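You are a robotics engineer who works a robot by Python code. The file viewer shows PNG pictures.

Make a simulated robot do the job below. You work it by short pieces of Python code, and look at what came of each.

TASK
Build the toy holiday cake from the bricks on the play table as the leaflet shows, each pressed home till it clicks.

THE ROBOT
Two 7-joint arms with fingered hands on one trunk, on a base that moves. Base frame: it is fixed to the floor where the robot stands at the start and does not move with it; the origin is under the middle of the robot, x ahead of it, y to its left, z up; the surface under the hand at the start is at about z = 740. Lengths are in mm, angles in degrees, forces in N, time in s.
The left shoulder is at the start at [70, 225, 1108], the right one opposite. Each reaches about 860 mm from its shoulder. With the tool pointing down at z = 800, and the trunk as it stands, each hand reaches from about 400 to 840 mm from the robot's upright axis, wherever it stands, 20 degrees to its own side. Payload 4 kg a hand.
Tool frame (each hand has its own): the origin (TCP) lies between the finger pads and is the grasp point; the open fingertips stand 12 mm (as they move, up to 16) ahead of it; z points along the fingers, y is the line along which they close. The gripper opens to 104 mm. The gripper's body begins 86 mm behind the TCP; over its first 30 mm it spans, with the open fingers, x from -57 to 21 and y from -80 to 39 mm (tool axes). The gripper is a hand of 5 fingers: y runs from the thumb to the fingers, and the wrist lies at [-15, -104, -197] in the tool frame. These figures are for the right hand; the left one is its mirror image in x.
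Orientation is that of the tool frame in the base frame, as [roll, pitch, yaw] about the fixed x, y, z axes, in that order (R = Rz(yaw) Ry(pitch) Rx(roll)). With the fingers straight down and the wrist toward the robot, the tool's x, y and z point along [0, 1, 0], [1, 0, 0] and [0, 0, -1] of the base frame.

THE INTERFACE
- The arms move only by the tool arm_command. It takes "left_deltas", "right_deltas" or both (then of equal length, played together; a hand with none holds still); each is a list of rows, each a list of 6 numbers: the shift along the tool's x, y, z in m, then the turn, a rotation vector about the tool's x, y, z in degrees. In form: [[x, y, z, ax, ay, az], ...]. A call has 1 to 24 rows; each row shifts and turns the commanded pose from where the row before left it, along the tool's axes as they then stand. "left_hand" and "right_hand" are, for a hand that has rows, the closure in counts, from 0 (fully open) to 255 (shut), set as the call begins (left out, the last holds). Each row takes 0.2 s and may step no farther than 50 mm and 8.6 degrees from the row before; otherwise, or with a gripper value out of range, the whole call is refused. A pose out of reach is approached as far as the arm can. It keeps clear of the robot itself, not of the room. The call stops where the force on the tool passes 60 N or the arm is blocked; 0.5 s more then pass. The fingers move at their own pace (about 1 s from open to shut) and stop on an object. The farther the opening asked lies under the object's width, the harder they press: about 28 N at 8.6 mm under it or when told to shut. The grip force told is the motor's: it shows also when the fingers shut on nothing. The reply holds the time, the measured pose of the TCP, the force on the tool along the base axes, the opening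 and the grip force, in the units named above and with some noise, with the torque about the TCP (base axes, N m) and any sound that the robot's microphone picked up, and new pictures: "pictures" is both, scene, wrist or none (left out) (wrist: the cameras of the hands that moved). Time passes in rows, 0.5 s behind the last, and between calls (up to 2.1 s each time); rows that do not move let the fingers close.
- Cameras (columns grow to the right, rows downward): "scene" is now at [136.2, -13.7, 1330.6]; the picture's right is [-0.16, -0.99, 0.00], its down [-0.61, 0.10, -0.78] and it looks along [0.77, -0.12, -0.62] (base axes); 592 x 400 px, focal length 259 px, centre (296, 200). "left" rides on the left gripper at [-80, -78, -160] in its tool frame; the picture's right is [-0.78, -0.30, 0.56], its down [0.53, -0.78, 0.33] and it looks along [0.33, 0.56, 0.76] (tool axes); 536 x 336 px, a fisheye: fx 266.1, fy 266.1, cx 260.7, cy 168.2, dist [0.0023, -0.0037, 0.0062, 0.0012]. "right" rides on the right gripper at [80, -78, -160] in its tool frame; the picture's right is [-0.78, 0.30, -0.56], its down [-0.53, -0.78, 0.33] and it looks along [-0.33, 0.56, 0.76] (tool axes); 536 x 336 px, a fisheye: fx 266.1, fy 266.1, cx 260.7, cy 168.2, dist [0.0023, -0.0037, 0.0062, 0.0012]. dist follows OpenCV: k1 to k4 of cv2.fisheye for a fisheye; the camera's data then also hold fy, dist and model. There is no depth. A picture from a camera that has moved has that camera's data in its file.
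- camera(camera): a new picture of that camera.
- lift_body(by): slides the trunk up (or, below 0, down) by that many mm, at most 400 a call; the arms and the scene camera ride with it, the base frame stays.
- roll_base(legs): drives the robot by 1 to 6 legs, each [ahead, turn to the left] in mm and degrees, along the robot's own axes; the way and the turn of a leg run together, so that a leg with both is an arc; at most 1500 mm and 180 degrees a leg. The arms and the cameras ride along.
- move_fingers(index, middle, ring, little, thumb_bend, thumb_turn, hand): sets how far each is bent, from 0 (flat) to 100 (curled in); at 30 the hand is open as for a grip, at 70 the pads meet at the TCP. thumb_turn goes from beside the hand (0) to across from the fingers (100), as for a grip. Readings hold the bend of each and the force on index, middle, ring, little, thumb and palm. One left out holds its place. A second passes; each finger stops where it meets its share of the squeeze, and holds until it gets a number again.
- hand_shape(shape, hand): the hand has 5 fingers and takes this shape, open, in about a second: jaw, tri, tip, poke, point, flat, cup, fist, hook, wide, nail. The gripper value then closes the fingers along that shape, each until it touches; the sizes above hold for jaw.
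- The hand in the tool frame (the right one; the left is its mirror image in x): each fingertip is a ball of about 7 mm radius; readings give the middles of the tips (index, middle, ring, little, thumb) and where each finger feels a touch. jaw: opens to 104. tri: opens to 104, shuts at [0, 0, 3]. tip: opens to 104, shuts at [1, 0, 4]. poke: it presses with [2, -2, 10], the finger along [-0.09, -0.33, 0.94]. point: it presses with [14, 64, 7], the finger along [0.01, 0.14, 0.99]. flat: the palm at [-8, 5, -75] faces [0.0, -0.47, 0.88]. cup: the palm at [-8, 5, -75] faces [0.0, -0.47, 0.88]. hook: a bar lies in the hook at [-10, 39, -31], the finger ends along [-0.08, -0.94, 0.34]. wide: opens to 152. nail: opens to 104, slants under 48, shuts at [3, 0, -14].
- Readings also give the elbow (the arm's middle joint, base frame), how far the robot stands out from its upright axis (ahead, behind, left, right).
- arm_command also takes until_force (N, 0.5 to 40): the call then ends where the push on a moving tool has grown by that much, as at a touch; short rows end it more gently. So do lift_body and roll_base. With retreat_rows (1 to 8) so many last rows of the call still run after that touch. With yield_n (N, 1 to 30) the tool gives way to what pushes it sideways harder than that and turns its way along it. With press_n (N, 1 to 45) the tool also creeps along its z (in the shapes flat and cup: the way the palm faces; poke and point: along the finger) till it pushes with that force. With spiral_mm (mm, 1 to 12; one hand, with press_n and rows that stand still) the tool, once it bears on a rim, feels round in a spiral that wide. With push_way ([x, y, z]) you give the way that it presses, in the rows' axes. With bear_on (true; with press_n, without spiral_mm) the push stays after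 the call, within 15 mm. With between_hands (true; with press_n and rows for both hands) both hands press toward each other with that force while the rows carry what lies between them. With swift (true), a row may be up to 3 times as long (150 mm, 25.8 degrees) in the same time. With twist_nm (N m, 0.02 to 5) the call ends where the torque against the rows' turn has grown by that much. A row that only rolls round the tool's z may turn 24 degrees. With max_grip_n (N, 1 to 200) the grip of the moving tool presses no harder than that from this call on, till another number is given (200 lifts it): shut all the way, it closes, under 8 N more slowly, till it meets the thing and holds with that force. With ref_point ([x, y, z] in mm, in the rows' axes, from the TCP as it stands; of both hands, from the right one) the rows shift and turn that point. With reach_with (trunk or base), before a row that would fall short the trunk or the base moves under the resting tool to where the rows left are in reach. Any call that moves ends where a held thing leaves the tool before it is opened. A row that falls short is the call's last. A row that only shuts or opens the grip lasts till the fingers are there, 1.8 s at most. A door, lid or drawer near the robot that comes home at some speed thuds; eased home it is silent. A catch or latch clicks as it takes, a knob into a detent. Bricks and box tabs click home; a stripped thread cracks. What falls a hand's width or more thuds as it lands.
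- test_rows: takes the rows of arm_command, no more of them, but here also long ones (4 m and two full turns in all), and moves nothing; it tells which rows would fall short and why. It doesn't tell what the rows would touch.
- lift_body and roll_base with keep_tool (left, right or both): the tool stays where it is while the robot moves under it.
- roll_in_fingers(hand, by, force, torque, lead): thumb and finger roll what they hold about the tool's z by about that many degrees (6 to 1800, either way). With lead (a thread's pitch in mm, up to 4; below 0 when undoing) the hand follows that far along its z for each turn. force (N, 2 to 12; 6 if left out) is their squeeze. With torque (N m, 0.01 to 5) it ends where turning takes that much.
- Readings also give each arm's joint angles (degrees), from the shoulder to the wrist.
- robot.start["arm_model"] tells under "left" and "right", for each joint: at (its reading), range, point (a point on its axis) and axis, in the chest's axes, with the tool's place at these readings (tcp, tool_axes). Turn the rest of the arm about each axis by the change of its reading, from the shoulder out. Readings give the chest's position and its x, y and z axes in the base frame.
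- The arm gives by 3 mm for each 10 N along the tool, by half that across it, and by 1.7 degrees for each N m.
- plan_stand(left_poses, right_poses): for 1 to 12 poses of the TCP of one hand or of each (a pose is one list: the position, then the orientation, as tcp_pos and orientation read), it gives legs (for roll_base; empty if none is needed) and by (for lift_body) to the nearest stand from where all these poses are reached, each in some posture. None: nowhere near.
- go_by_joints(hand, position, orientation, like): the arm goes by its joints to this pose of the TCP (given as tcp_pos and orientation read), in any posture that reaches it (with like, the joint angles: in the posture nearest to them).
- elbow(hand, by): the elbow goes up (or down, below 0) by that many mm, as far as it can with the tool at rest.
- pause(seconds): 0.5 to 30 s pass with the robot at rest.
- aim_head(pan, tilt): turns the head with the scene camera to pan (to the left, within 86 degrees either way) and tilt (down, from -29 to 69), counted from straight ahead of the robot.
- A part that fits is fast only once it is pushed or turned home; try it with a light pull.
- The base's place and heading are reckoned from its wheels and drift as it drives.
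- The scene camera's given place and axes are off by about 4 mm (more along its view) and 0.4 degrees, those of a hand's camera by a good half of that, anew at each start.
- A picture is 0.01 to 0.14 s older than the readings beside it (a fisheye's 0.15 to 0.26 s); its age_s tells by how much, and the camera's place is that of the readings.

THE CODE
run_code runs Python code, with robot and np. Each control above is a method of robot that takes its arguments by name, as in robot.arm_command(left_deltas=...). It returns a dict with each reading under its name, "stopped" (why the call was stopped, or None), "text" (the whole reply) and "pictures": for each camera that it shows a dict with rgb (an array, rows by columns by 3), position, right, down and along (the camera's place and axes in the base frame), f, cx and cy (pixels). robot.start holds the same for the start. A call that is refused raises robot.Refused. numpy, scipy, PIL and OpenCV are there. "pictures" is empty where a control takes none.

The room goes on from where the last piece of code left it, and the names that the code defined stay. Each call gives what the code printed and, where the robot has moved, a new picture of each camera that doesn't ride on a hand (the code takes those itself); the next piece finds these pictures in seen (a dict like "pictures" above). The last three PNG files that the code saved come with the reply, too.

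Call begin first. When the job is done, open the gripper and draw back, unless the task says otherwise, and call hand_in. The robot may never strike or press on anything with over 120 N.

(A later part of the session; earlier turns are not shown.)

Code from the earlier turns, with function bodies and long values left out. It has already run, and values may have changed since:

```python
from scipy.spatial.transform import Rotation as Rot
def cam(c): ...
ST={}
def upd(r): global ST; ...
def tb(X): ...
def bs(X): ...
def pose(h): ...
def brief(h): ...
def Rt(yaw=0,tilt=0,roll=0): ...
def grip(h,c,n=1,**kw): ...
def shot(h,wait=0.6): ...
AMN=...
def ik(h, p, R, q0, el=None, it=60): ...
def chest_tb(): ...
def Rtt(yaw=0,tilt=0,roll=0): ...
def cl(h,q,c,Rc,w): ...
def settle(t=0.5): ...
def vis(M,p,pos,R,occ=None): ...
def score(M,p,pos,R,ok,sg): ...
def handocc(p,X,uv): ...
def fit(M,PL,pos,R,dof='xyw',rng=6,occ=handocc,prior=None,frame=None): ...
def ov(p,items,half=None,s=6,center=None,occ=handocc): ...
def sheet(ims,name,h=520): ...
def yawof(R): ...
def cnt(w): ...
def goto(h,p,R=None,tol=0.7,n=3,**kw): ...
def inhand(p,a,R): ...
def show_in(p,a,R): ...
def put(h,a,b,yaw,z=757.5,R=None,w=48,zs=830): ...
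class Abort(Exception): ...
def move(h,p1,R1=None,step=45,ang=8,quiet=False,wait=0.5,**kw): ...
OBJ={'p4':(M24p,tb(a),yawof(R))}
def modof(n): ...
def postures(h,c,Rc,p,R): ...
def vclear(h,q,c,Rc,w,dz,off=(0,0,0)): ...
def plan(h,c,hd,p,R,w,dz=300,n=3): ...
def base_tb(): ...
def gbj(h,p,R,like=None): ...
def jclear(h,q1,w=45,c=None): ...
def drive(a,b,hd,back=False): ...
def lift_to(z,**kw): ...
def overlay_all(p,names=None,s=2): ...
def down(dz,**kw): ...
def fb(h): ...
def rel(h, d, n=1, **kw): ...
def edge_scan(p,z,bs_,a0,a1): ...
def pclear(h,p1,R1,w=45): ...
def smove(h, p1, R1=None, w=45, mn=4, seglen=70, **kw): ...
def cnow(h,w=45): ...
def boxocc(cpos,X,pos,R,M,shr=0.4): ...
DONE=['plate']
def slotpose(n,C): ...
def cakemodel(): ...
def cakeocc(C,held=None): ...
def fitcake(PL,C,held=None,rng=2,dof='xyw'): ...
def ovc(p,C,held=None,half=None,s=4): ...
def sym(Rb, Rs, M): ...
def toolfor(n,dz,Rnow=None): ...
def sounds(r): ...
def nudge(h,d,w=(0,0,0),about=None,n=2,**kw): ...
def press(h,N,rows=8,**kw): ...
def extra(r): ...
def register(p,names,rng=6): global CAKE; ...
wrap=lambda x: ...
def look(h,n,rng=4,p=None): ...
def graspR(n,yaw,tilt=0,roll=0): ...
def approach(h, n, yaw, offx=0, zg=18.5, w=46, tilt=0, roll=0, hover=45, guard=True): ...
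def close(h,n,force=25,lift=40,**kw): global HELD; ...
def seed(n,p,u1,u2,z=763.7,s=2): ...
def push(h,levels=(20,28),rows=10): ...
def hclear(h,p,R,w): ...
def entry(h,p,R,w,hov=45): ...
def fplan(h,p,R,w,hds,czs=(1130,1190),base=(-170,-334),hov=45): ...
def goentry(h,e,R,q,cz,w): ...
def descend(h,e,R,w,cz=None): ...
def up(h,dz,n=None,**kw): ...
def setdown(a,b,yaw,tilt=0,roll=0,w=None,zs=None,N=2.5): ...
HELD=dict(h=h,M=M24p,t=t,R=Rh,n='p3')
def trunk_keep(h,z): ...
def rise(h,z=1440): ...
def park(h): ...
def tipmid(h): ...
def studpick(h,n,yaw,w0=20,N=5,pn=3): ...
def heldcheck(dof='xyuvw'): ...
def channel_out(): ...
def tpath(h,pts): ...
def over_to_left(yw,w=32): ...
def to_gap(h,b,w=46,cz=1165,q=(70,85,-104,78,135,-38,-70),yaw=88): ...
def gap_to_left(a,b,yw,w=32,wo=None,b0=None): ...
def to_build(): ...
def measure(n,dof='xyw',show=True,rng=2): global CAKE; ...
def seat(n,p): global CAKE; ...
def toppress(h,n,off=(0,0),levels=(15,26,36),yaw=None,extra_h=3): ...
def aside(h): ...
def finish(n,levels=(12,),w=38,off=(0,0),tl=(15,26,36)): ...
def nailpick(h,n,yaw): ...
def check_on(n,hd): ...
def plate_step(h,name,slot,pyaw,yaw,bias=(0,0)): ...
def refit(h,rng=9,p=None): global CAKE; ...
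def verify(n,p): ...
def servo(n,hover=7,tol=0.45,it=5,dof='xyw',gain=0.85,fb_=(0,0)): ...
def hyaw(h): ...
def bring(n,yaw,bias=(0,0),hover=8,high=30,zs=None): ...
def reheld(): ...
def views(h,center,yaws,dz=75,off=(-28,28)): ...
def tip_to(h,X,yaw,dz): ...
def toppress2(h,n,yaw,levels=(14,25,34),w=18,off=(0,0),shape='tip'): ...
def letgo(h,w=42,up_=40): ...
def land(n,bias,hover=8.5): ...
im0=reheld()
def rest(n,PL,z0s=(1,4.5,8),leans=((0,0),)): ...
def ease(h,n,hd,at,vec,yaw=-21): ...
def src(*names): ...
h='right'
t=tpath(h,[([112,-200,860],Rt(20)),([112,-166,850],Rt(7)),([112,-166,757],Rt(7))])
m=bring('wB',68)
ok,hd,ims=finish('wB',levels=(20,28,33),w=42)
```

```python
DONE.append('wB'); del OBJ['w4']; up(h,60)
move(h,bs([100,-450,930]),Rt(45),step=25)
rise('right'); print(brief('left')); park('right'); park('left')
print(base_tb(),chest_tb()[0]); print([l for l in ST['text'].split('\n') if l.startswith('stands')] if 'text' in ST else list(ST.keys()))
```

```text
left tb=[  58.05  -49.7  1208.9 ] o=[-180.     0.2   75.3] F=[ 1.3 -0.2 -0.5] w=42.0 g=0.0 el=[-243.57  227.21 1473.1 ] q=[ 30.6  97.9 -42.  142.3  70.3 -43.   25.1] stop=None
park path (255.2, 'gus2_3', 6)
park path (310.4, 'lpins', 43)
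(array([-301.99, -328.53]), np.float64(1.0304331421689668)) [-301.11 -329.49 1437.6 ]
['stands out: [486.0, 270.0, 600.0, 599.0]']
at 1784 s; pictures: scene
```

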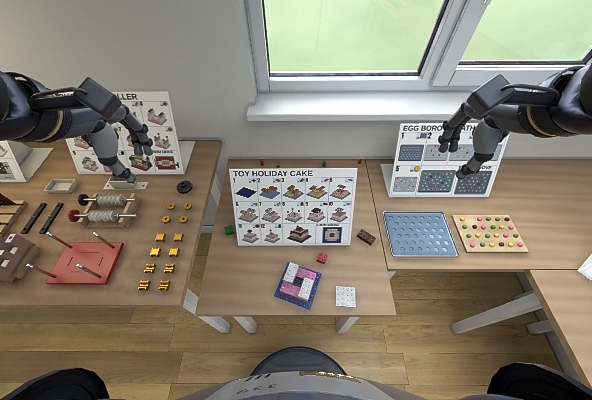

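```python
r=upd(robot.roll_base(legs=[[float(-170-base_tb()[0][0]),0]])); print(r['stopped'])
r=upd(robot.roll_base(legs=[[0,float(59-base_tb()[1])]])); print(r['stopped']); settle(1); print(base_tb())
r=upd(robot.aim_head(pan=-58,tilt=45))
B=tuple(base_tb()[0]); HD=float(base_tb()[1])
for n,yw,w in (('w2',99,76),('b1',118,46),('w1',1,44)):
    print(n); e,out=fplan('right',OBJ[n][1]+[0,0,18],Rtt(yw),w,(HD,),czs=(1130,1165,1190),base=B)
p=cam('scene'); overlay_all(p).save('a.png')
```

```text
None
None
(array([-170.5 , -323.79]), np.float64(58.83043314216896))
w2
entry [ 520. -342.  803.] 25.1 hand at goal (35.7, 'gus2_2', 33)
  hd 58.83043314216896 cz 1165 (25.2, 'leaf', 33) [  76   98 -110   78  -34   49   87] margin 28
  hd 58.83043314216896 cz 1190 (25.2, 'leaf', 33) [  81   96 -120   75  -29   47   83] margin 17
  hd 58.83043314216896 cz 1130 (20.8, 'leaf', 38) [ 69 101 -99  81 -38  52  92] margin 40
b1
entry [ 501. -430.  803.] 30.7 hand at goal (35.5, 'sill', 29)
  hd 58.83043314216896 cz 1165 (30.7, 'sill', 29) [  73  101 -112   70  -30   67   62] margin 25
  hd 58.83043314216896 cz 1190 (30.7, 'sill', 29) [ 31  97 -85  67 -14  63  52] margin 50
  hd 58.83043314216896 cz 1130 (28.0, 'leaf', 38) [  68  104 -102   73  -33   70   67] margin 36
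w1
entry [ 570. -437.  803.] 11.3 hand at goal (44.3, 'wall', 8)
  hd 58.83043314216896 cz 1130 (11.3, 'sill', 8) [ -2 118 -62 102  24 -19 129] margin 30
  hd 58.83043314216896 cz 1165 (11.3, 'sill', 8) [ -4 112 -61  99  18 -21 133] margin 36
  hd 58.83043314216896 cz 1190 (11.3, 'sill', 8) [ -4 108 -61  97  17 -22 132] margin 40
at 1791 s; pictures: scene, a.png
```

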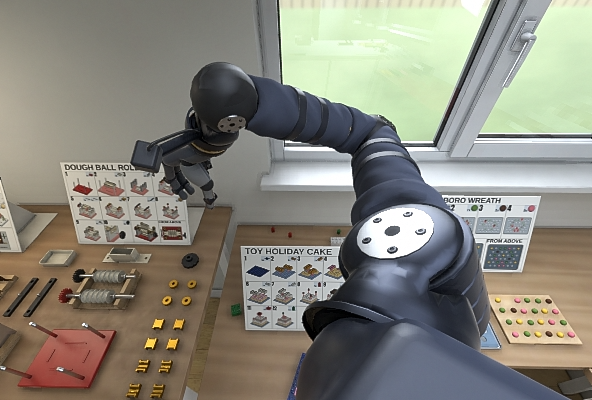

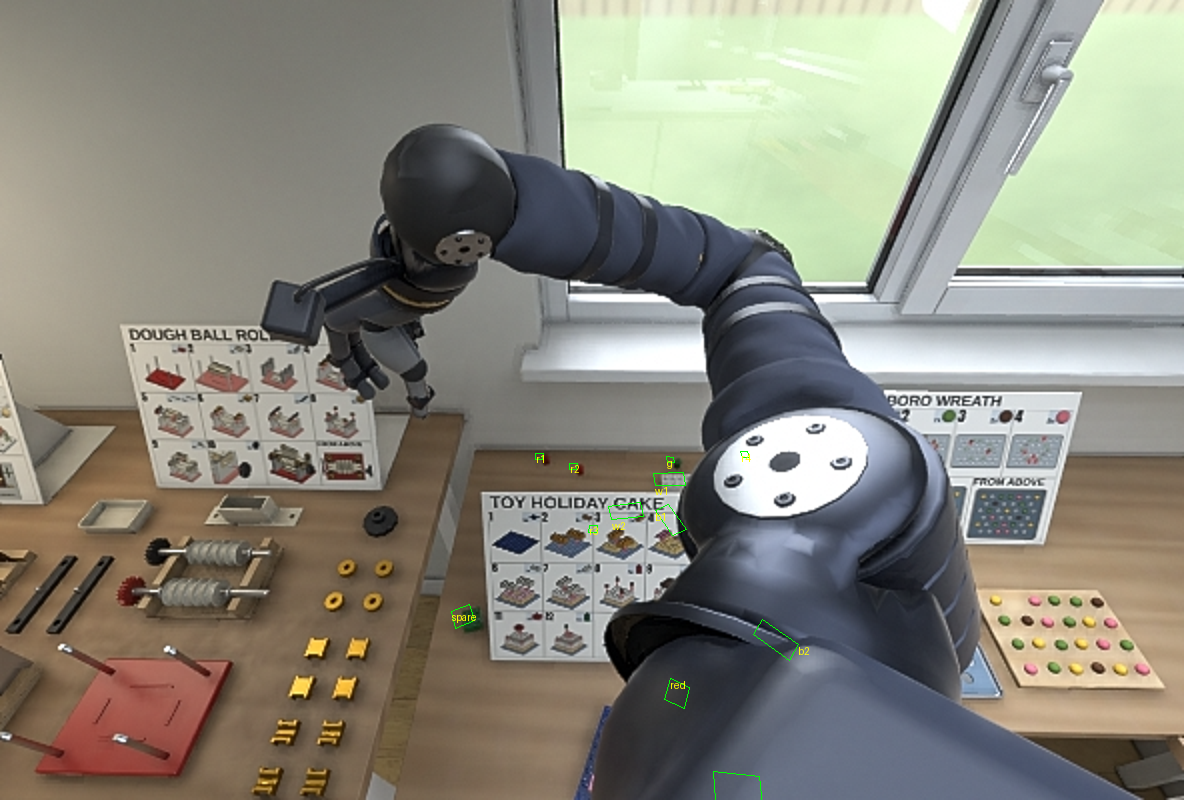

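```python
E=np.array([535,-342,805.]); goentry(h,E,Rtt(92),[76,98,-110,78,-34,49,87],1165,76)
grip(h,cnt(76),2)
p=shot(h); overlay_all(p).save('a.png')
```

```text
entry [ 535. -342. 1077.] [  75.   99. -110.   78.  -34.   45.   93.] 0.0 (86.4, 'wallL', 16)
right tb=[ 534.73 -343.41 1075.5 ] o=[-179.9    0.2 -162.8] F=[-0.8  0.9  0.6] w=43.7 g=0.0 el=[ 328.21 -578.94 1441.8 ] q=[  66.1   98.5 -101.6   78.5  -32.1   44.4   92.4] stop=None
at 1798 s; pictures: scene, a.png
```

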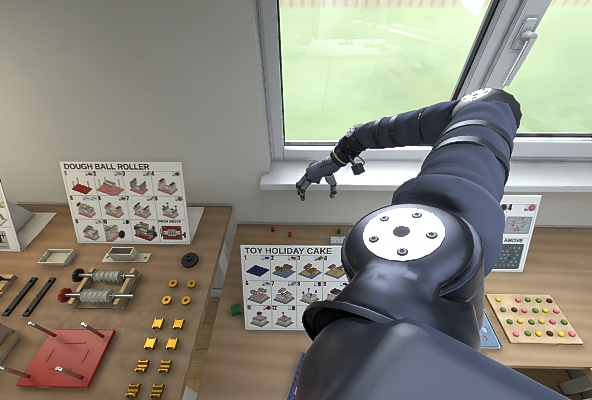

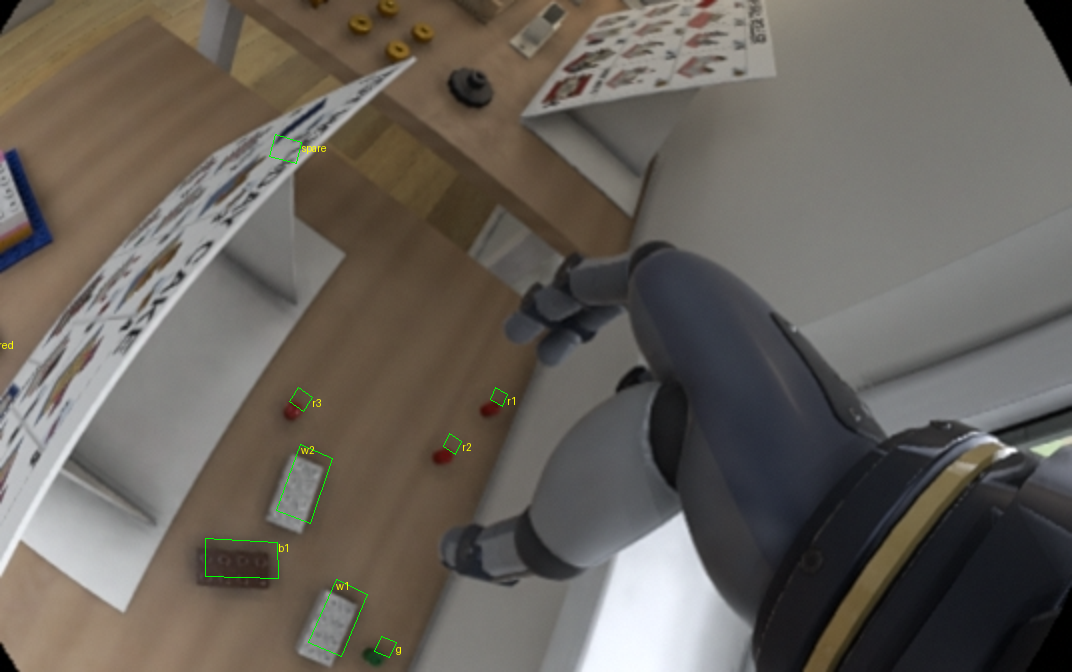

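```python
register(p,['w1','w2','b1','r1','r2','r3','g'],rng=15)
register(p,['w1','w2','b1','r1','r2','r3','g'],rng=4)
overlay_all(p).save('a.png'); print(base_tb())
```

```text
w1 [ -3.58 -13.15] 7.0;  w2 [ -2.48 -11.89] 7.8;  b1 [ -2.75 -11.84] 5.0;  r1 [ -0.28 -14.32] 7.2;  r2 [ -0.98 -13.92] 7.5;  r3 [ -0.29 -10.97] 6.4;  g [ -3.23 -14.4 ] 7.1;
 reg dyaw -0.73 res [0.26 0.49 0.52 0.6  0.36 1.25 0.54]
  w1 [-0.22  0.11] 7.0;  w2 [-0.36  0.33] 7.8;  b1 [0.48 0.16] 5.0;  r1 [-0.52 -0.31] 7.2;  r2 [-0.19 -0.27] 7.5;  r3 [1.   0.77] 6.4;  g [ 0.17 -0.5 ] 7.1;
 reg dyaw -0.03 res [0.21 0.46 0.53 0.67 0.35 1.2  0.53]
(array([-168.71, -320.63]), np.float64(59.58281006242424))
at 1798 s; pictures: a.png
```

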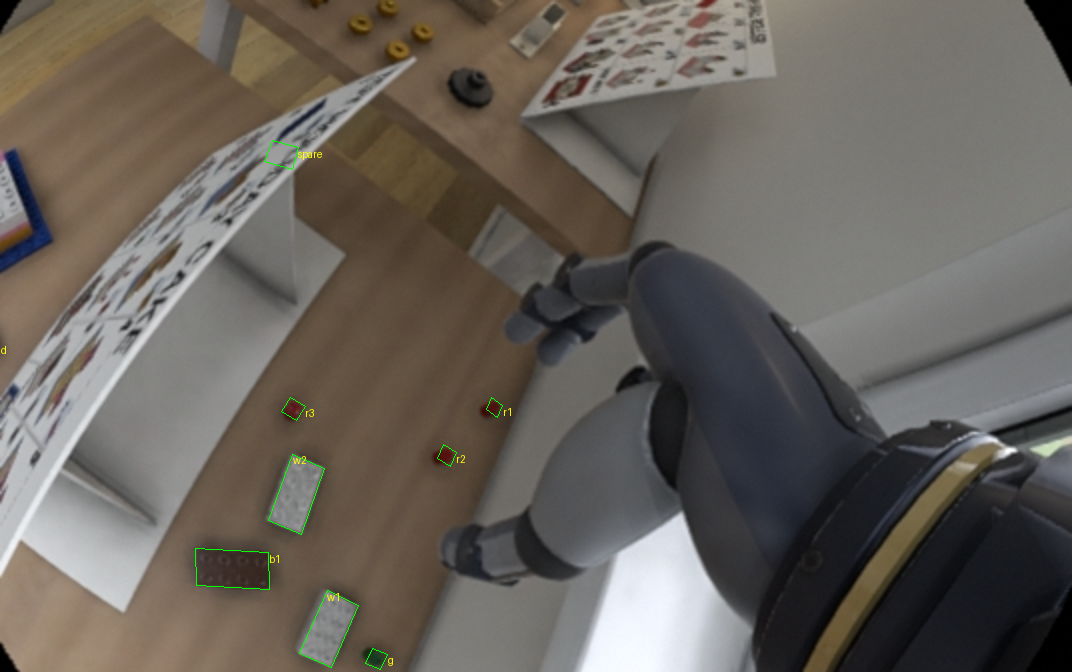

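```python
grip(h,cnt(46),2)
descend(h,np.array([538,-342,805.]),Rtt(92),46); print(brief(h),cnow(h))
smove(h,bs([515,-410,805]),Rt(108),w=46,step=15)
approach(h,'b1',118); ims=close(h,'b1',lift=40); sheet(ims,'a.png',480); print(brief(h),cnow(h))
```

```text
descent (33.0, 'leaf', 33) (216.2, 'lpins', 0)
right tb=[ 537.53 -340.19  805.2 ] o=[ 179.8   -0.2 -163.5] F=[-0.8 -0.3  0.5] w=45.7 g=0.1 el=[ 330.46 -567.44 1179.8 ] q=[  65.6   98.6 -103.2   77.1  -28.5   44.5   89.3] stop=None (36.5, 'leaf', 33)
b1 [ 503.41 -431.38] 27.5 moved [ 2.17 -1.42] sc 5.2
b1 [ 503.86 -431.36] 27.7 moved [0.45 0.02] sc 5.1
b1 [ 503.5  -432.32] 27.6 moved [-0.36 -0.96] sc 4.8
in hand [ 0.13  0.28 18.03] tilt x,y [-0.05 -0.07] yaw -0.34
right tb=[ 503.55 -432.73  758.  ] o=[-179.9    0.  -138.3] F=[0.4 0.8 0.5] w=23.7 g=24.6 
    [[9.2, 19.3, 3.7], [-8.6, 18.6, 3.1], [-24.9, -5.8, -62.5], [-36.9, -7.5, -68.2], [-0.4, -21.3, 2.9]] [12.2, 11.6, 0.0, 0.0, 23.9, 0.1] [[9.5, 14.7, 4.8], [-8.9, 15.8, 3.2], None, None, [0.0, -16.9, 2.2]]
b1 [ 504.93 -434.56] 27.2 moved [ 1.43 -2.24] sc 4.9
in hand [-0.16 -2.44 17.93] tilt x,y [ 0.   -0.06] yaw 0.05
in hand [-0.83 -2.55 17.92] tilt x,y [1.56 0.41] yaw 0.44
w 23.6 g 24.7 sc 5.406636772353429
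right tb=[ 502.66 -432.19  799.6 ] o=[ 179.9   -0.4 -138.2] F=[ 0.6 -0.1 -0.8] w=23.6 g=24.7 el=[ 320.29 -582.78 1182.6 ] q=[  65.5  101.1 -109.5   69.4  -25.3   65.3   59.5] stop=None (27.6, 'sill', 29)
at 1821 s; pictures: scene, a.png
```

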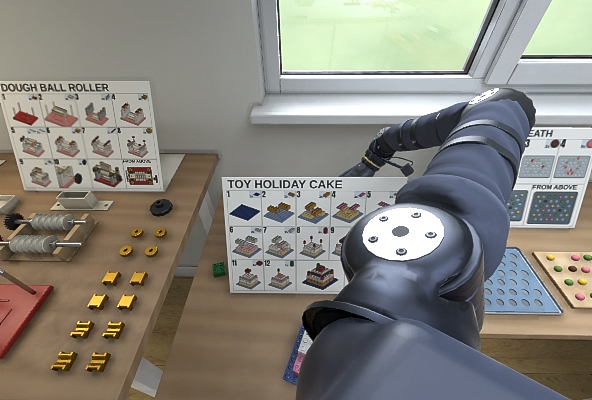

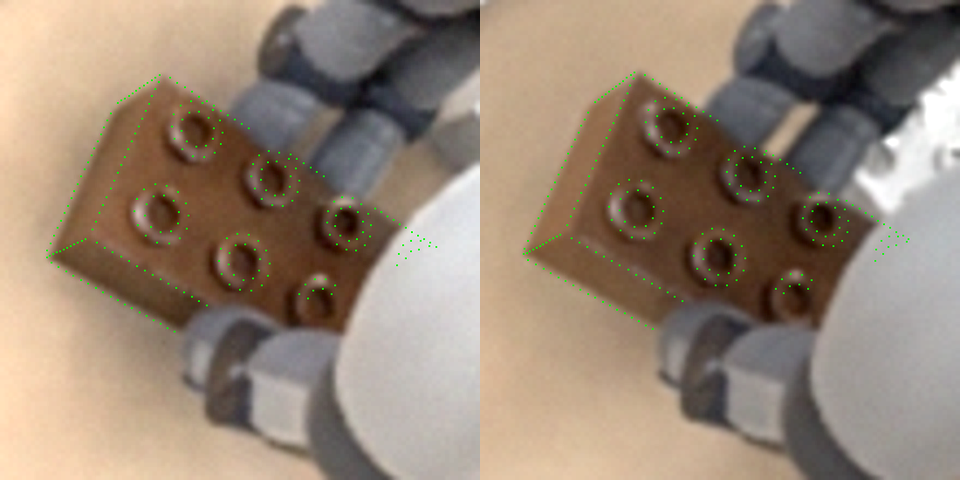

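```python
smove(h,bs([520,-420,806]),Rt(104),w=32,step=15)
im=gap_to_left(190,-190,20,b0=-400); sheet([im],'a.png',420); print(brief(h))
```

```text
in hand [-0.67 -2.51 17.93] tilt x,y [1.01 0.17] yaw 0.57
  w 23.5 [12.2, 11.5, 0.0, 0.0, 23.8, 0.0] sc 6.1
Traceback (most recent call last):
  File "code106", line 6, in gap_to_left
    over_to_left(yw,w); move(h,bs([a,b,950]),Rt(yw),step=20); down(135)
    ~~~~~~~~~~~~^^^^^^
  File "code102", line 4, in over_to_left
    smove(h,bs([190,-90,980]),Rt(yw),w=w,step=20,seglen=130,mn=20)
    ~~~~~^^^^^^^^^^^^^^^^^^^^^^^^^^^^^^^^^^^^^^^^^^^^^^^^^^^^^^^^^
  File "code49", line 18, in smove
    move(h,pt,Rr,**kw)
    ~~~~^^^^^^^^^^^^^^
  File "code30", line 20, in move
    raise Abort(f"off {e:.1f} mm {ea:.1f} deg; {r['text'].splitlines()[-1]}; {brief(h)}")
Abort: off 30.4 mm 8.5 deg; head pan, tilt: [-58.1, 45.0]; right tb=[ 282.77 -116.9  1050.3 ] o=[180.    0.  158.1] F=[ 0.6 -0.2  0.2] w=23.0 g=25.0 el=[ 350.69 -243.16 1533.2 ] q=[-66.4 146.5   4.9 130.    0.7 -53.1 150.8] stop=None
at 1838 s; pictures: scene
```

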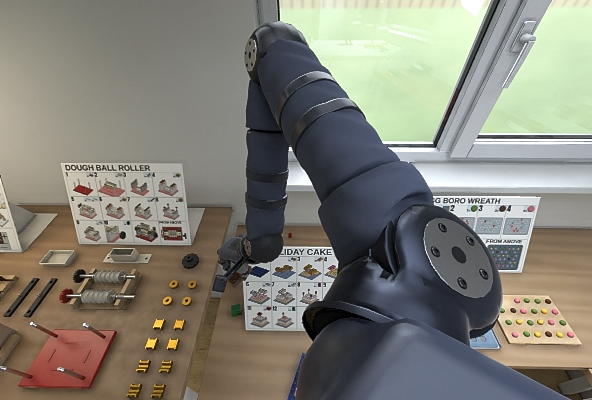

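```python
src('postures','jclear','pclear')
c,Rc=chest_tb(); print(c, AMN[h]['rng'].T)
for P in ([190,-100,1100],[190,-150,1050],[190,-190,1000]):
    for q in postures(h,c,Rc,np.array(P,float),Rtt(20)):
        print(P,q.round(),jclear(h,q,32))
```

```text
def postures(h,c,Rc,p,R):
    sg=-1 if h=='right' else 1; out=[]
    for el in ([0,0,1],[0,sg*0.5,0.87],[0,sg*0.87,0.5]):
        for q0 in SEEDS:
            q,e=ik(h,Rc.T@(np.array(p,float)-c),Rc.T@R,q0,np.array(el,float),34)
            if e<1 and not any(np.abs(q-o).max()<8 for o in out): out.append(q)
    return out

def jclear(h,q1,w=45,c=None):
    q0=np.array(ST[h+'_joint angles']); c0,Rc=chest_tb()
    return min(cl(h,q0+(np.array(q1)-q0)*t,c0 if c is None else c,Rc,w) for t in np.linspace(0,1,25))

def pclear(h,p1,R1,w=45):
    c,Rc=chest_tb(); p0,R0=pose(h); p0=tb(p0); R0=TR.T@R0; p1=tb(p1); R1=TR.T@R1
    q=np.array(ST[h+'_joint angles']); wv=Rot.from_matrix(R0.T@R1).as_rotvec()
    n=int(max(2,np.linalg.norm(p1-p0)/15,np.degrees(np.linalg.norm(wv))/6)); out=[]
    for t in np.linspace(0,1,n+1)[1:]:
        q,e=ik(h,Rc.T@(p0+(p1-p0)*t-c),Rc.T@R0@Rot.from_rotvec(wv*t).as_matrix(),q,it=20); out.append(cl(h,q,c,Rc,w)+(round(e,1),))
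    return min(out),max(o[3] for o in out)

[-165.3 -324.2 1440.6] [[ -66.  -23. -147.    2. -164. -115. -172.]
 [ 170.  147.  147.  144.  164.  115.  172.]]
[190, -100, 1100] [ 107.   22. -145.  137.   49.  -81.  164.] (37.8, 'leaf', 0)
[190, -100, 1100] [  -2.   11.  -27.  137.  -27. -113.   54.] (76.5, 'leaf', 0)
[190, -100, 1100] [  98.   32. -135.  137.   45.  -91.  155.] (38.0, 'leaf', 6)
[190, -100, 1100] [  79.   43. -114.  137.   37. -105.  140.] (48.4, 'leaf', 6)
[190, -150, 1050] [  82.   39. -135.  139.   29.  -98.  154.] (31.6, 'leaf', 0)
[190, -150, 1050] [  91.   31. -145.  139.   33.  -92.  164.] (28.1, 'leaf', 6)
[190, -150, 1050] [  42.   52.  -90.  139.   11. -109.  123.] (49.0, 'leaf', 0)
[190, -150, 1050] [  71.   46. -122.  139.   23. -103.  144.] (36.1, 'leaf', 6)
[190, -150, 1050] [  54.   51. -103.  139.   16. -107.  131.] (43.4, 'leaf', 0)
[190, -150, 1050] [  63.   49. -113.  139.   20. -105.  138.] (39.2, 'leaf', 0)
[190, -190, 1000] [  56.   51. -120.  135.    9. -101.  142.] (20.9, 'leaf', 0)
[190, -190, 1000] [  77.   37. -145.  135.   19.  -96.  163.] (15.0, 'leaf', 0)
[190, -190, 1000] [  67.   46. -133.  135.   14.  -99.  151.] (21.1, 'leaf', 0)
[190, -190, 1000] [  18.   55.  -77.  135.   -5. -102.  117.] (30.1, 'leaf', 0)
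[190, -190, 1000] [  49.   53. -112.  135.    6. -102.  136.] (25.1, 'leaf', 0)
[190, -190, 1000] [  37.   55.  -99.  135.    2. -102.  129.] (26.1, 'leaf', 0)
at 1838 s; pictures: none, as the robot has not moved
```

```python
nudge(h,[0,0,40],n=4); settle(); print(brief(h))
P=np.array([190,-130,1080.]); c,Rc=chest_tb()
q,e=ik(h,Rc.T@(P-c),Rc.T@Rtt(20),[20,45,-60,139,0,-110,95]); cc=jclear(h,q,32); print(q.round(),e,cc)
if cc[0]>40 and e<1:
    gbj(h,bs(P),Rt(20),q); print(brief(h)); im=heldcheck(); sheet([im],'a.png',400)
    print(tpath(h,[([190,-190,950],Rt(20))]), pclear(h,bs([190,-190,950]),Rt(20),32))
```

```text
right tb=[ 282.09 -117.14 1089.6 ] o=[180.    0.  158.1] F=[ 0.2 -0.6 -0.3] w=22.4 g=24.7 el=[ 356.63 -287.25 1561.1 ] q=[-57.6 140.7   5.5 134.9   7.  -50.9 140.8] stop=None
[  49.   50.  -90.  140.   19. -113.  124.] 8.899222570003826e-09 (69.8, 'leaf', 6)
right tb=[ 190.76 -129.95 1079.4 ] o=[179.9   0.1 124.2] F=[-0.5  0.6 -0.7] w=22.2 g=25.0 el=[ 360.87 -338.66 1303.4 ] q=[  54.3   49.4  -95.3  139.8   21.7 -111.8  127.3] stop=None
in hand [-0.72 -2.86 17.92] tilt x,y [1.06 1.63] yaw 1.76
  w 22.2 [11.6, 11.7, 0.0, 0.0, 23.3, 0.0] sc 8.3
every row is in reach ((107.9, 'gus1_3', 8, np.float64(0.0)), np.float64(0.0))
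at 1845 s; pictures: scene, a.png
```

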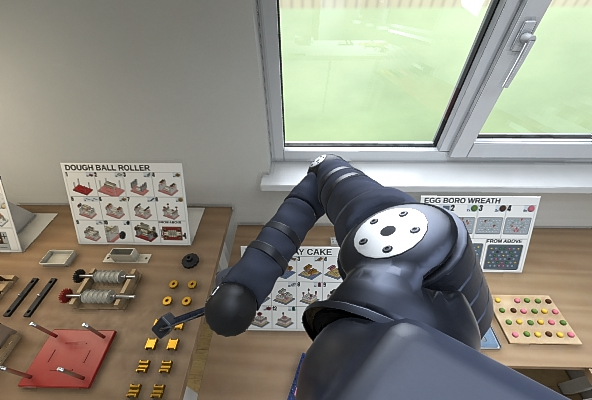

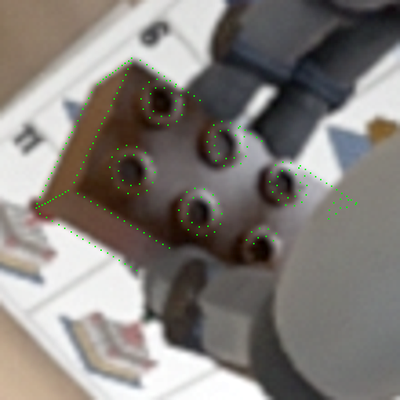

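```python
def sink(h,dz,w=32,mn=15):
    c,Rc=chest_tb(); o='left' if h=='right' else 'right'
    c1=vclear(h,ST[h+'_joint angles'],c-[0,0,dz],Rc,w,dz); c2=vclear(o,ST[o+'_joint angles'],c-[0,0,dz],Rc,60,dz); print('sink',c1,c2)
    if c1[0]<mn or c2[0]<20: raise Abort('sink')
    down(dz)
move(h,bs([185,-185,950]),Rt(20),step=20); print(brief(h)); sink(h,135)
im=setdown(185,-185,20,zs=805); sheet([im],'a.png',420); print(brief(h))
```

```text
right tb=[ 184.28 -185.71  951.1 ] o=[-180.     0.1  124.6] F=[-0.7 -0.5  0.4] w=22.1 g=24.5 el=[ 345.34 -377.09 1263.  ] q=[  40.7   50.  -107.8  126.     1.4  -97.4  135.1] stop=None
sink (56.1, 'leaf', 8) (287.7, 'lpins', 0)
STOP stopped in row 8 (right hand): the force on the tool changed by as much as was asked; the commanded pose now l
down at [ 187.23 -183.48  759.8 ] expected z 757.9 [-0.4, -0.7, 3.3]
b1 [ 185.71 -185.91] -71.3 moved [ 0.71 -0.91] sc 5.1
right tb=[ 187.39 -184.45  809.8 ] o=[179.9  -0.4 124.7] F=[ 0.2 -0.8  1.2] w=42.7 g=0.1 el=[ 342.01 -377.99 1129.4 ] q=[  40.6   49.9 -108.2  124.6    0.8  -95.9  135.7] stop=None
at 1861 s; pictures: scene, a.png
```

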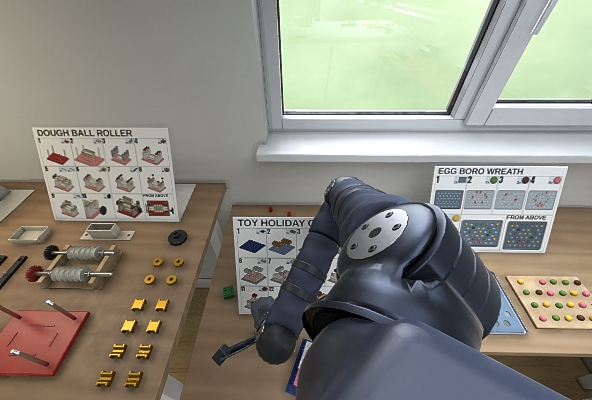

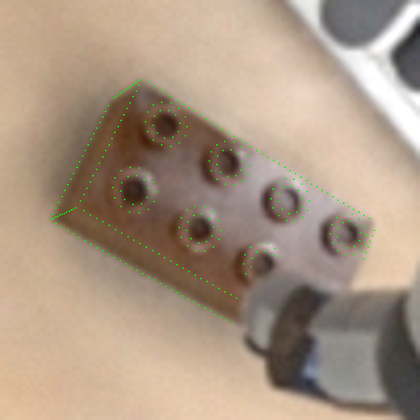

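```python
to_gap(h,-342,w=46); print(brief(h),cnow(h))
smove(h,bs([525,-342,805]),Rt(96),w=76,step=15,right_hand=cnt(76))
approach(h,'w2',99,w=76); ims=close(h,'w2',lift=40); sheet(ims,'a.png',480); print(brief(h),cnow(h))
```

```text
park path (119.7, 'gus1_3', 7)
entry [ 540. -342. 1079.] [  69.  100. -105.   79.  149.  -42.  -85.] 0.0 (100.1, 'sill', 6)
right tb=[ 539.12 -342.05 1078.7 ] o=[-179.8   -0.2 -167.5] F=[-1.   0.2 -0.3] w=42.7 g=0.1 el=[ 328.64 -575.23 1448.6 ] q=[  66.9   99.9 -103.7   79.1  149.4  -41.7  -85.8] stop=None
descent (27.7, 'leaf', 33) (215.2, 'lpins', 1)
right tb=[ 540.63 -341.4   805.5 ] o=[ 179.6    0.2 -167.6] F=[0.7 0.  0.6] w=42.7 g=0.0 el=[ 324.73 -576.39 1173.2 ] q=[  69.6  100.2 -105.9   79.2  149.1  -41.5  -86.1] stop=None (32.6, 'leaf', 33)
w2 [ 520.77 -343.27] 99.1 moved [ 1.26 -1.27] sc 6.7
w2 [ 520.04 -342.43] 98.9 moved [-0.73  0.84] sc 6.4
w2 [ 519.84 -343.22] 98.8 moved [-0.2 -0.8] sc 6.3
in hand [ 0.02 -0.53 18.29] tilt x,y [0.01 0.49] yaw 0.37
right tb=[ 520.31 -343.27  758.7 ] o=[ 179.5    0.  -156.3] F=[0.  0.3 0.2] w=52.5 g=25.1 
    [[8.3, 36.5, 3.6], [-9.6, 35.3, 4.7], [-24.9, -6.4, -65.3], [-36.8, -6.3, -69.8], [1.0, -37.3, 3.2]] [12.1, 12.6, 0.0, 0.1, 24.9, 0.2] [[8.6, 31.9, 4.4], [-8.6, 31.5, 4.6], None, None, [0.1, -32.3, 3.5]]
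w2 [ 520.09 -344.12] 98.3 moved [ 0.25 -0.89] sc 6.1
in hand [-0.11 -1.45 18.22] tilt x,y [0.07 0.49] yaw 0.87
in hand [-0.19 -1.55 18.22] tilt x,y [0.36 0.63] yaw 0.98
w 52.5 g 24.5 sc 6.428673571423428
right tb=[ 521.28 -343.11  797.7 ] o=[ 179.5    0.  -156.3] F=[ 0.  -0.4  0.6] w=52.5 g=24.5 el=[ 331.2  -571.76 1171.9 ] q=[  69.1   99.1 -106.5   78.3  150.5  -48.   -95.9] stop=None (34.0, 'leaf', 33)
at 1891 s; pictures: scene, a.png
```

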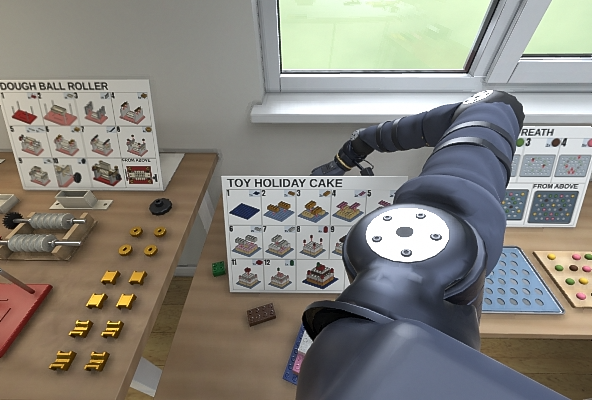

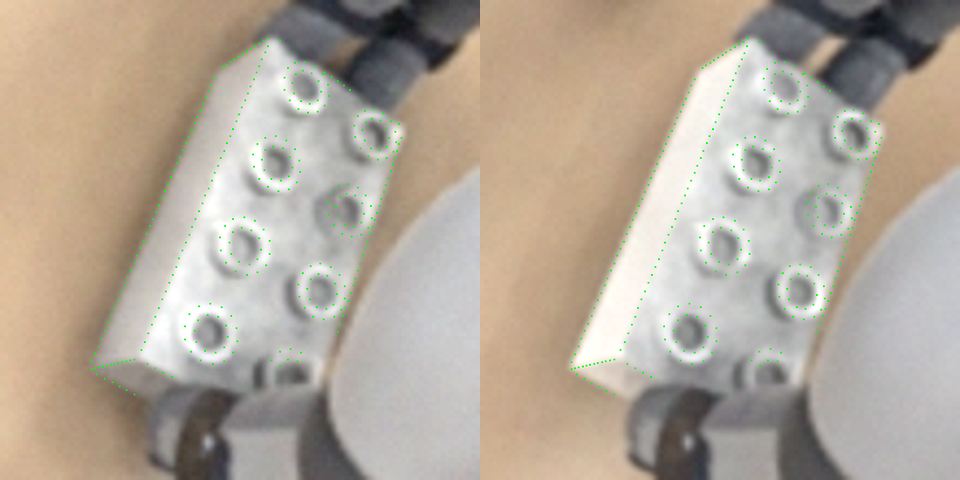

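```python
im=gap_to_left(135,-85,20,w=64,wo=76); sheet([im],'a.png',420); print(brief(h))
```

```text
in hand [ 0.27 -1.94 18.22] tilt x,y [-0.21  0.5 ] yaw 1.48
  w 51.6 [12.9, 12.2, 0.0, 0.0, 25.1, 0.1] sc 7.8
STOP stopped in row 8 (right hand): the force on the tool changed by as much as was asked; the commanded pose now l
down at [137.03 -82.16 758.1 ] expected z 758.2 [0.1, 0.0, 0.0]
w2 [136.66 -81.66] 19.2 moved [1.66 3.34] sc 7.3
right tb=[136.22 -82.88 807.1 ] o=[179.9   0.  124.4] F=[ 0.  -0.2  0.2] w=75.0 g=0.1 el=[ 276.88 -330.34 1058.5 ] q=[  31.5   32.3  -87.4  112.5    1.6 -103.   120.9] stop=None
at 1922 s; pictures: scene, a.png
```

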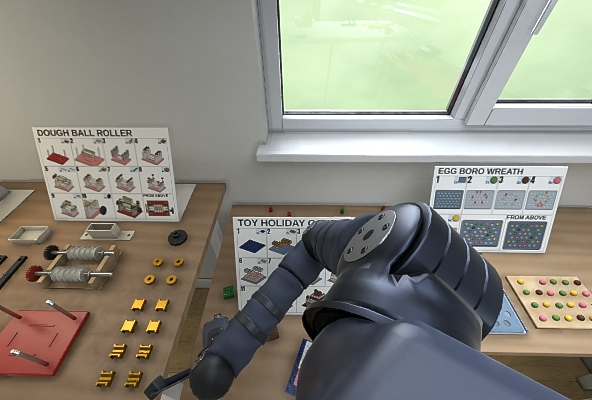

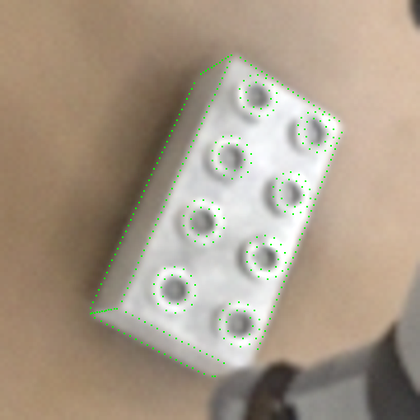

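```python
c,Rc=chest_tb(); cg=np.array([c[0],c[1],1165.]); qg=np.array([69.6,100.2,-105.9,79.2,149.1,-41.5,-86.1])
def pathclear(h,q,c,Rc,pts,w):
    out=[]; er=0; mg=999; rg=AMN[h]['rng']; q=np.array(q,float)
    for (p0,R0),(p1,R1) in zip(pts[:-1],pts[1:]):
        p0=np.array(p0,float); p1=np.array(p1,float); wv=Rot.from_matrix(R0.T@R1).as_rotvec()
        n=int(max(2,np.linalg.norm(p1-p0)/20,np.degrees(np.linalg.norm(wv))/8))
        for t in np.linspace(0,1,n+1)[1:]:
            q,e=ik(h,Rc.T@(p0+(p1-p0)*t-c),Rc.T@R0@Rot.from_rotvec(wv*t).as_matrix(),q,it=20); out.append(cl(h,q,c,Rc,w)); er=max(er,e); mg=min(mg,np.min(np.minimum(q-rg[:,0],rg[:,1]-q)))
    return min(out),round(er,1),round(mg),q.round().astype(int)
G0=([540,-342,805],Rtt(88))
for yw,rl,w in ((91,0,76),(91,-10,76),(91,-18,76),(1,0,44)):
    x=OBJ['w1'][1]; R=Rtt(yw,0,rl)
    print('w1',yw,rl,pathclear(h,qg,cg,Rc,[G0,([550,-430,795],Rtt(88,0,rl)),(x+[0,0,50],R),(x+[0,0,18],R)],w))
for n in ('r1','r2','r3','g'):
    x=OBJ[n][1]
    for yw,tl,rl in ((90,0,-35),(90,0,-25),(90,0,0),(120,0,0),(60,0,-20),(45,0,-15),(0,0,0),(0,-20,0),(0,20,0),(20,0,-10)):
        R=Rtt(yw,tl,rl); print(n,yw,tl,rl,hclear(h,x+[0,0,16],R,30),hclear(h,x+[0,0,42],R,30))
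```

```text
w1 91 0 ((-17.2, 'sill', 29), np.float64(33.6), 2, array([ 101,   96, -145,   55,  162,  -55, -107]))
w1 91 -10 ((11.5, 'sill', 29), np.float64(9.9), 2, array([ 103,  100, -145,   59,  162,  -47, -114]))
w1 91 -18 ((21.4, 'leaf', 33), np.float64(0.0), 2, array([ 103,  104, -143,   65,  162,  -39, -121]))
w1 1 0 ((32.6, 'sill', 29), np.float64(0.0), 2, array([-47, 115, -38,  88, 162,  19,   7]))
r1 90 0 -35 (18.1, 'wall', 18) (18.1, 'wall', 18)
r1 90 0 -25 (7.7, 'wall', 16) (7.7, 'wall', 16)
r1 90 0 0 (-18.0, 'wall', 22) (-39.0, 'sill', 29)
r1 120 0 0 (-66.0, 'wall', 29) (-66.0, 'wall', 29)
r1 60 0 -20 (-6.0, 'wall', 16) (-6.0, 'wall', 16)
r1 45 0 -15 (-10.3, 'wall', 16) (-10.3, 'wall', 16)
r1 0 0 0 (-9.2, 'wall', 2) (-9.2, 'wall', 2)
r1 0 -20 0 (4.1, 'wall', 2) (4.1, 'wall', 2)
r1 0 20 0 (-32.1, 'sill', 29) (-33.6, 'sill', 29)
r1 20 0 -10 (-8.0, 'wall', 8) (-8.0, 'wall', 8)
r2 90 0 -35 (44.6, 'wall', 18) (44.6, 'wall', 18)
r2 90 0 -25 (34.3, 'wall', 16) (33.8, 'sill', 29)
r2 90 0 0 (-13.0, 'sill', 29) (-39.0, 'sill', 29)
r2 120 0 0 (-39.4, 'wall', 29) (-39.4, 'wall', 29)
r2 60 0 -20 (20.6, 'wall', 16) (20.6, 'wall', 16)
r2 45 0 -15 (16.3, 'wall', 16) (16.3, 'wall', 16)
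r2 0 0 0 (17.4, 'wall', 2) (17.4, 'wall', 2)
r2 0 -20 0 (30.7, 'wall', 2) (30.7, 'wall', 2)
r2 0 20 0 (-6.6, 'sill', 29) (-12.1, 'sill', 28)
r2 20 0 -10 (18.6, 'wall', 8) (18.6, 'wall', 8)
r3 90 0 -35 (-25.5, 'leaf', 33) (-35.7, 'leaf', 29)
r3 90 0 -25 (-23.5, 'leaf', 33) (-24.5, 'leaf', 32)
r3 90 0 0 (5.9, 'leaf', 33) (-7.1, 'leaf', 33)
r3 120 0 0 (22.7, 'foot', 0) (40.0, 'leaf', 33)
r3 60 0 -20 (-30.6, 'leaf', 29) (-43.6, 'leaf', 29)
r3 45 0 -15 (-33.6, 'leaf', 29) (-43.4, 'leaf', 29)
r3 0 0 0 (-39.1, 'leaf', 29) (-37.9, 'leaf', 29)
r3 0 -20 0 (-34.8, 'leaf', 28) (-37.6, 'leaf', 28)
r3 0 20 0 (13.3, 'leaf', 29) (8.9, 'leaf', 29)
r3 20 0 -10 (-39.2, 'leaf', 29) (-37.8, 'leaf', 29)
g 90 0 -35 (23.9, 'wall', 18) (23.9, 'wall', 18)
g 90 0 -25 (13.6, 'wall', 16) (13.6, 'wall', 16)
g 90 0 0 (-13.0, 'sill', 29) (-39.0, 'sill', 29)
g 120 0 0 (-60.1, 'wall', 29) (-60.1, 'wall', 29)
g 60 0 -20 (-0.1, 'wall', 16) (-0.1, 'wall', 16)
g 45 0 -15 (-4.4, 'wall', 16) (-4.4, 'wall', 16)
g 0 0 0 (-3.3, 'wall', 2) (-3.3, 'wall', 2)
g 0 -20 0 (10.0, 'wall', 2) (10.0, 'wall', 2)
g 0 20 0 (-26.8, 'sill', 29) (-29.1, 'sill', 28)
g 20 0 -10 (-2.1, 'wall', 8) (-2.1, 'wall', 8)
at 1922 s; pictures: none, as the robot has not moved
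```

```python
qn=np.array([65.6,98.6,-103.2,77.1,-28.5,44.5,89.3]); G0=([538,-342,805],Rtt(92))
for rl in (-12,-15,-18):
    x=OBJ['w1'][1]; R=Rtt(91,0,rl)
    print('w1',rl,pathclear(h,qn,cg,Rc,[G0,([545,-430,800],Rtt(91)),(x+[0,0,50],R),(x+[0,0,17],R)],76))
for n in ('g','r1','r2'):
  for rl in (-28,-35):
    x=OBJ[n][1]; R=Rtt(90,0,rl)
    for nm,q0 in (('n',qn),('f',qg)):
        print(n,rl,nm,pathclear(h,q0,cg,Rc,[G0,([545,x[1],800],Rtt(90)),(x+[-15,0,45],R),(x+[0,0,16],R)],30))
x=OBJ['r3'][1]
for yw,rl in ((120,0),(110,0),(100,10)):
    R=Rtt(yw,0,rl)
    for nm,q0 in (('n',qn),('f',qg)):
        print('r3',yw,rl,nm,pathclear(h,q0,cg,Rc,[G0,([520,x[1],800],Rtt(100)),(x+[0,0,45],R),(x+[0,0,16],R)],30))
```

```text
w1 -12 ((18.3, 'sill', 29), np.float64(0.0), 19, array([  73,   94, -128,   58,    3,   45,   53]))
w1 -15 ((28.4, 'sill', 28), np.float64(0.0), 17, array([  76,   97, -130,   62,    2,   41,   50]))
w1 -18 ((32.2, 'sill', 29), np.float64(0.0), 15, array([  80,   99, -132,   65,    2,   38,   48]))
g -28 n ((16.8, 'wall', 18), np.float64(0.0), 2, array([  85,   93, -145,   56,   25,   37,   28]))
g -28 f ((26.4, 'wall', 18), np.float64(24.2), 2, array([ 109,  105, -145,   63,  162,  -32, -128]))
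g -35 n ((23.9, 'wall', 18), np.float64(0.0), 3, array([  86,   95, -144,   62,   35,   32,   12]))
g -35 f ((22.5, 'leaf', 38), np.float64(20.6), 2, array([ 112,  109, -145,   67,  162,  -27, -135]))
r1 -28 n ((10.9, 'wall', 18), np.float64(0.0), 46, array([ 58,  70, -91,  59, -51,  16, 100]))
r1 -28 f ((10.9, 'wall', 18), np.float64(0.0), 17, array([ 60,  70, -94,  59, 131, -16, -82]))
r1 -35 n ((18.1, 'wall', 18), np.float64(0.0), 19, array([ 61,  72, -98,  65, -66,   6, 114]))
r1 -35 f ((18.1, 'wall', 18), np.float64(0.0), 3, array([  89,   66, -144,   65,   78,    8,  -13]))
r2 -28 n ((28.1, 'leaf', 39), np.float64(0.0), 46, array([ 55,  82, -94,  72, -31,  11,  80]))
r2 -28 f ((29.1, 'leaf', 39), np.float64(0.0), 13, array([  58,   82,  -98,   72,  151,  -11, -101]))
r2 -35 n ((20.7, 'leaf', 38), np.float64(0.0), 4, array([  68,   83, -113,   77, -119,   -3,  167]))
r2 -35 f ((20.0, 'leaf', 38), np.float64(0.0), 17, array([  65,   83, -109,   77,   56,    3,   -8]))
r3 120 0 n ((22.7, 'foot', 0), np.float64(0.0), 44, array([  63,   88, -103,   77,  -33,   51,   75]))
r3 120 0 f ((22.7, 'foot', 0), np.float64(0.0), 16, array([  67,   87, -107,   77,  148,  -51, -106]))
r3 110 0 n ((21.3, 'leaf', 33), np.float64(0.0), 43, array([  63,   90, -104,   81,  -31,   43,   81]))
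r3 110 0 f ((21.3, 'leaf', 33), np.float64(0.0), 15, array([  67,   90, -108,   81,  149,  -43,  -99]))
r3 100 10 n ((25.6, 'leaf', 33), np.float64(0.0), 43, array([  62,   88, -104,   76,  -27,   47,   92]))
r3 100 10 f ((25.6, 'leaf', 33), np.float64(0.0), 11, array([  66,   88, -108,   76,  153,  -47,  -88]))
at 1922 s; pictures: none, as the robot has not moved
```

```python
def to_gap2(h,b,w=46,cz=1165,yaw=92,q=None):
    move(h,pose(h)[0]+[0,0,40]); rise(h); park(h)
    E=np.array([538,b,805.]); goentry(h,E,Rtt(yaw),list(qn if q is None else q),cz,w); descend(h,E,Rtt(yaw),w); print(brief(h),cnow(h,w))
grip(h,cnt(46),2)
to_gap2(h,-400)
smove(h,bs([560,-430,800]),Rt(91,0,-6),w=76,step=15,ang=5,right_hand=cnt(76))
approach(h,'w1',91,w=76,roll=-15,zg=17,hover=35); ims=close(h,'w1',lift=30); sheet(ims,'a.png',480); print(brief(h),cnow(h))
```

```text
park path (142.3, 'ltab', 0)
entry [ 538. -400. 1080.] [  66.  103. -107.   74.  -23.   49.   81.] 0.0 (69.0, 'wallL', 16)
right tb=[ 538.3  -401.44 1081.5 ] o=[-179.8   -0.1 -163.4] F=[ 0.7 -0.5  0. ] w=45.9 g=0.1 el=[ 318.6  -583.69 1465.4 ] q=[ 56.  102.8 -99.6  74.7 -19.3  48.5  78.8] stop=None
descent (33.3, 'leaf', 33) (213.2, 'lpins', 1)
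right tb=[ 537.08 -399.37  804.5 ] o=[ 179.7   -0.1 -163.5] F=[ 0.5 -0.9  0.3] w=45.9 g=0.0 el=[ 321.24 -584.68 1188.5 ] q=[  60.8  102.6 -103.7   74.3  -20.    48.5   78.8] stop=None (36.3, 'leaf', 33)
w1 [ 600.11 -438.36] 90.9 moved [-0.03 -1.25] sc 6.2
w1 [ 600.53 -437.65] 90.9 moved [0.42 0.7 ] sc 5.6
w1 [ 600.96 -438.06] 90.9 moved [ 0.43 -0.4 ] sc 5.6
in hand [ 2.62 -0.07 16.74] tilt x,y [-14.9   -0.12] yaw 0.15
right tb=[ 599.45 -438.55  757.2 ] o=[-179.8   15.1 -164.4] F=[0.1 0.  0.7] w=52.3 g=25.4 
    [[8.3, 35.5, 3.8], [-7.5, 36.4, 3.8], [-24.8, -6.0, -64.1], [-35.8, -7.0, -69.8], [0.3, -35.3, 2.4]] [13.1, 12.1, 0.0, 0.0, 25.0, 0.0] [[9.0, 31.9, 3.7], [-8.5, 31.9, 4.1], None, None, [-0.1, -32.7, 3.4]]
w1 [ 600.77 -438.72] 91.2 moved [-0.19 -0.66] sc 5.0
in hand [ 2.83 -0.65 16.77] tilt x,y [-14.9   -0.13] yaw -0.12
in hand [ 3.32 -0.8  16.64] tilt x,y [-16.06  -0.14] yaw -0.18
w 52.2 g 24.7 sc 7.045348442012637
right tb=[ 599.09 -438.36  786.5 ] o=[-179.8   15.1 -164.4] F=[ 0.   0.  -0.2] w=52.2 g=24.7 el=[ 325.03 -581.22 1173.6 ] q=[  67.2  101.2 -114.7   66.4   -7.3   41.4   57.7] stop=None (30.3, 'sill', 29)
at 1953 s; pictures: scene, a.png
```

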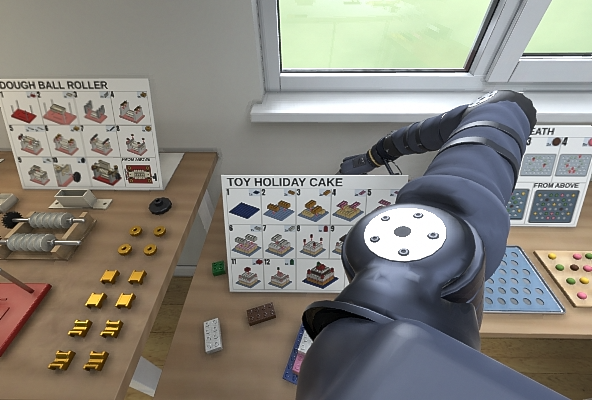

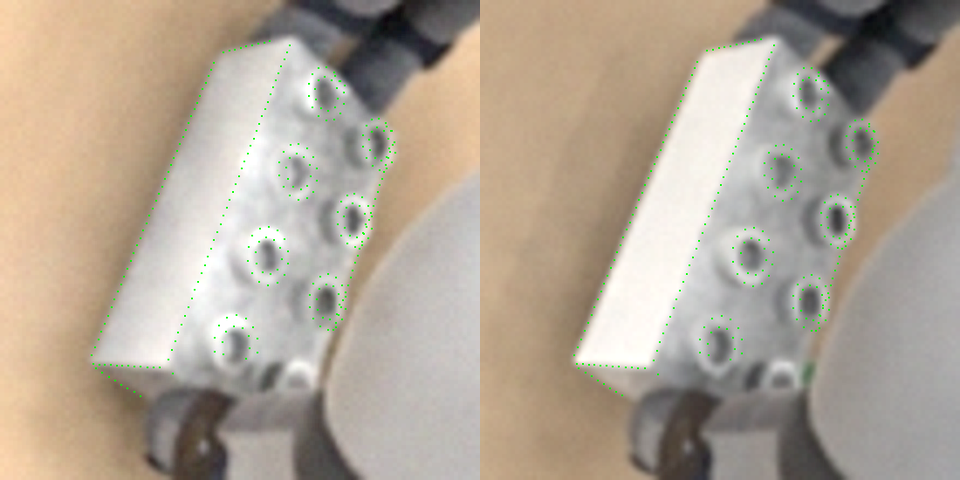

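```python
def out_of_gap(w=32,b0=None):
    b0=tb(pose(h)[0])[1] if b0 is None else b0
    if pose(h)[0][2]<783: nudge(h,[0,0,786-pose(h)[0][2]],n=6); settle()
    smove(h,bs([538,b0,806]),Rt(92),w=w,step=15,ang=5); rise(h); heldcheck()
    smove(h,bs([400,-220,1110]),Rt(80),w=w,step=20,seglen=130,mn=20)
    P=np.array([190,-130,1080.]); c,Rc=chest_tb()
    q,e=ik(h,Rc.T@(P-c),Rc.T@Rtt(20),[49,50,-90,140,19,-113,124]); cc=jclear(h,q,w); print('joint path',cc)
    if cc[0]<40 or e>1: raise Abort('joint path')
    gbj(h,bs(P),Rt(20),q); im=heldcheck(); return im
def put_left(a,b,yw=20,tilt=0,roll=0,w=32,wo=None,**kw):
    print(tpath(h,[([a,b,950],Rt(yw,tilt,roll)),([a,b,892],Rt(yw,tilt,roll))]))
    smove(h,bs([a,b,950]),Rt(yw,tilt,roll),step=20,w=w,seglen=200); sink(h,135,w)
    return setdown(a,b,yw,tilt,roll,w=wo,zs=805,**kw)
im0=out_of_gap(64,-400); print(brief(h))
for yw in (20,35,50): print(yw,tpath(h,[([80,-170,950],Rt(yw,0,-15)),([80,-170,892],Rt(yw,0,-15))]))
sheet([im0],'a.png',400)
```

```text
in hand [ 1.76 -0.69 16.83] tilt x,y [-13.48   0.12] yaw 0.2
  w 51.6 [12.0, 12.8, 0.0, 0.0, 25.0, 0.0] sc 8.6
joint path (105.1, 'leaf', 6)
Traceback (most recent call last):
  File "code156", line 14, in <module>
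    im0=out_of_gap(64,-400); print(brief(h))
  File "code156", line 9, in out_of_gap
    gbj(h,bs(P),Rt(20),q); im=heldcheck(); return im
    ~~~^^^^^^^^^^^^^^^^^^
  File "code33", line 6, in gbj
    r=upd(robot.go_by_joints(hand=h,position=[float(x) for x in p],orientation=[float(x) for x in OofR(R)],**kw))
          ~~~~~~~~~~~~~~~~~~^^^^^^^^^^^^^^^^^^^^^^^^^^^^^^^^^^^^^^^^^^^^^^^^^^^^^^^^^^^^^^^^^^^^^^^^^^^^^^^^^^^^
Refused: it found no way there; nothing moved
at 1966 s; pictures: scene
```

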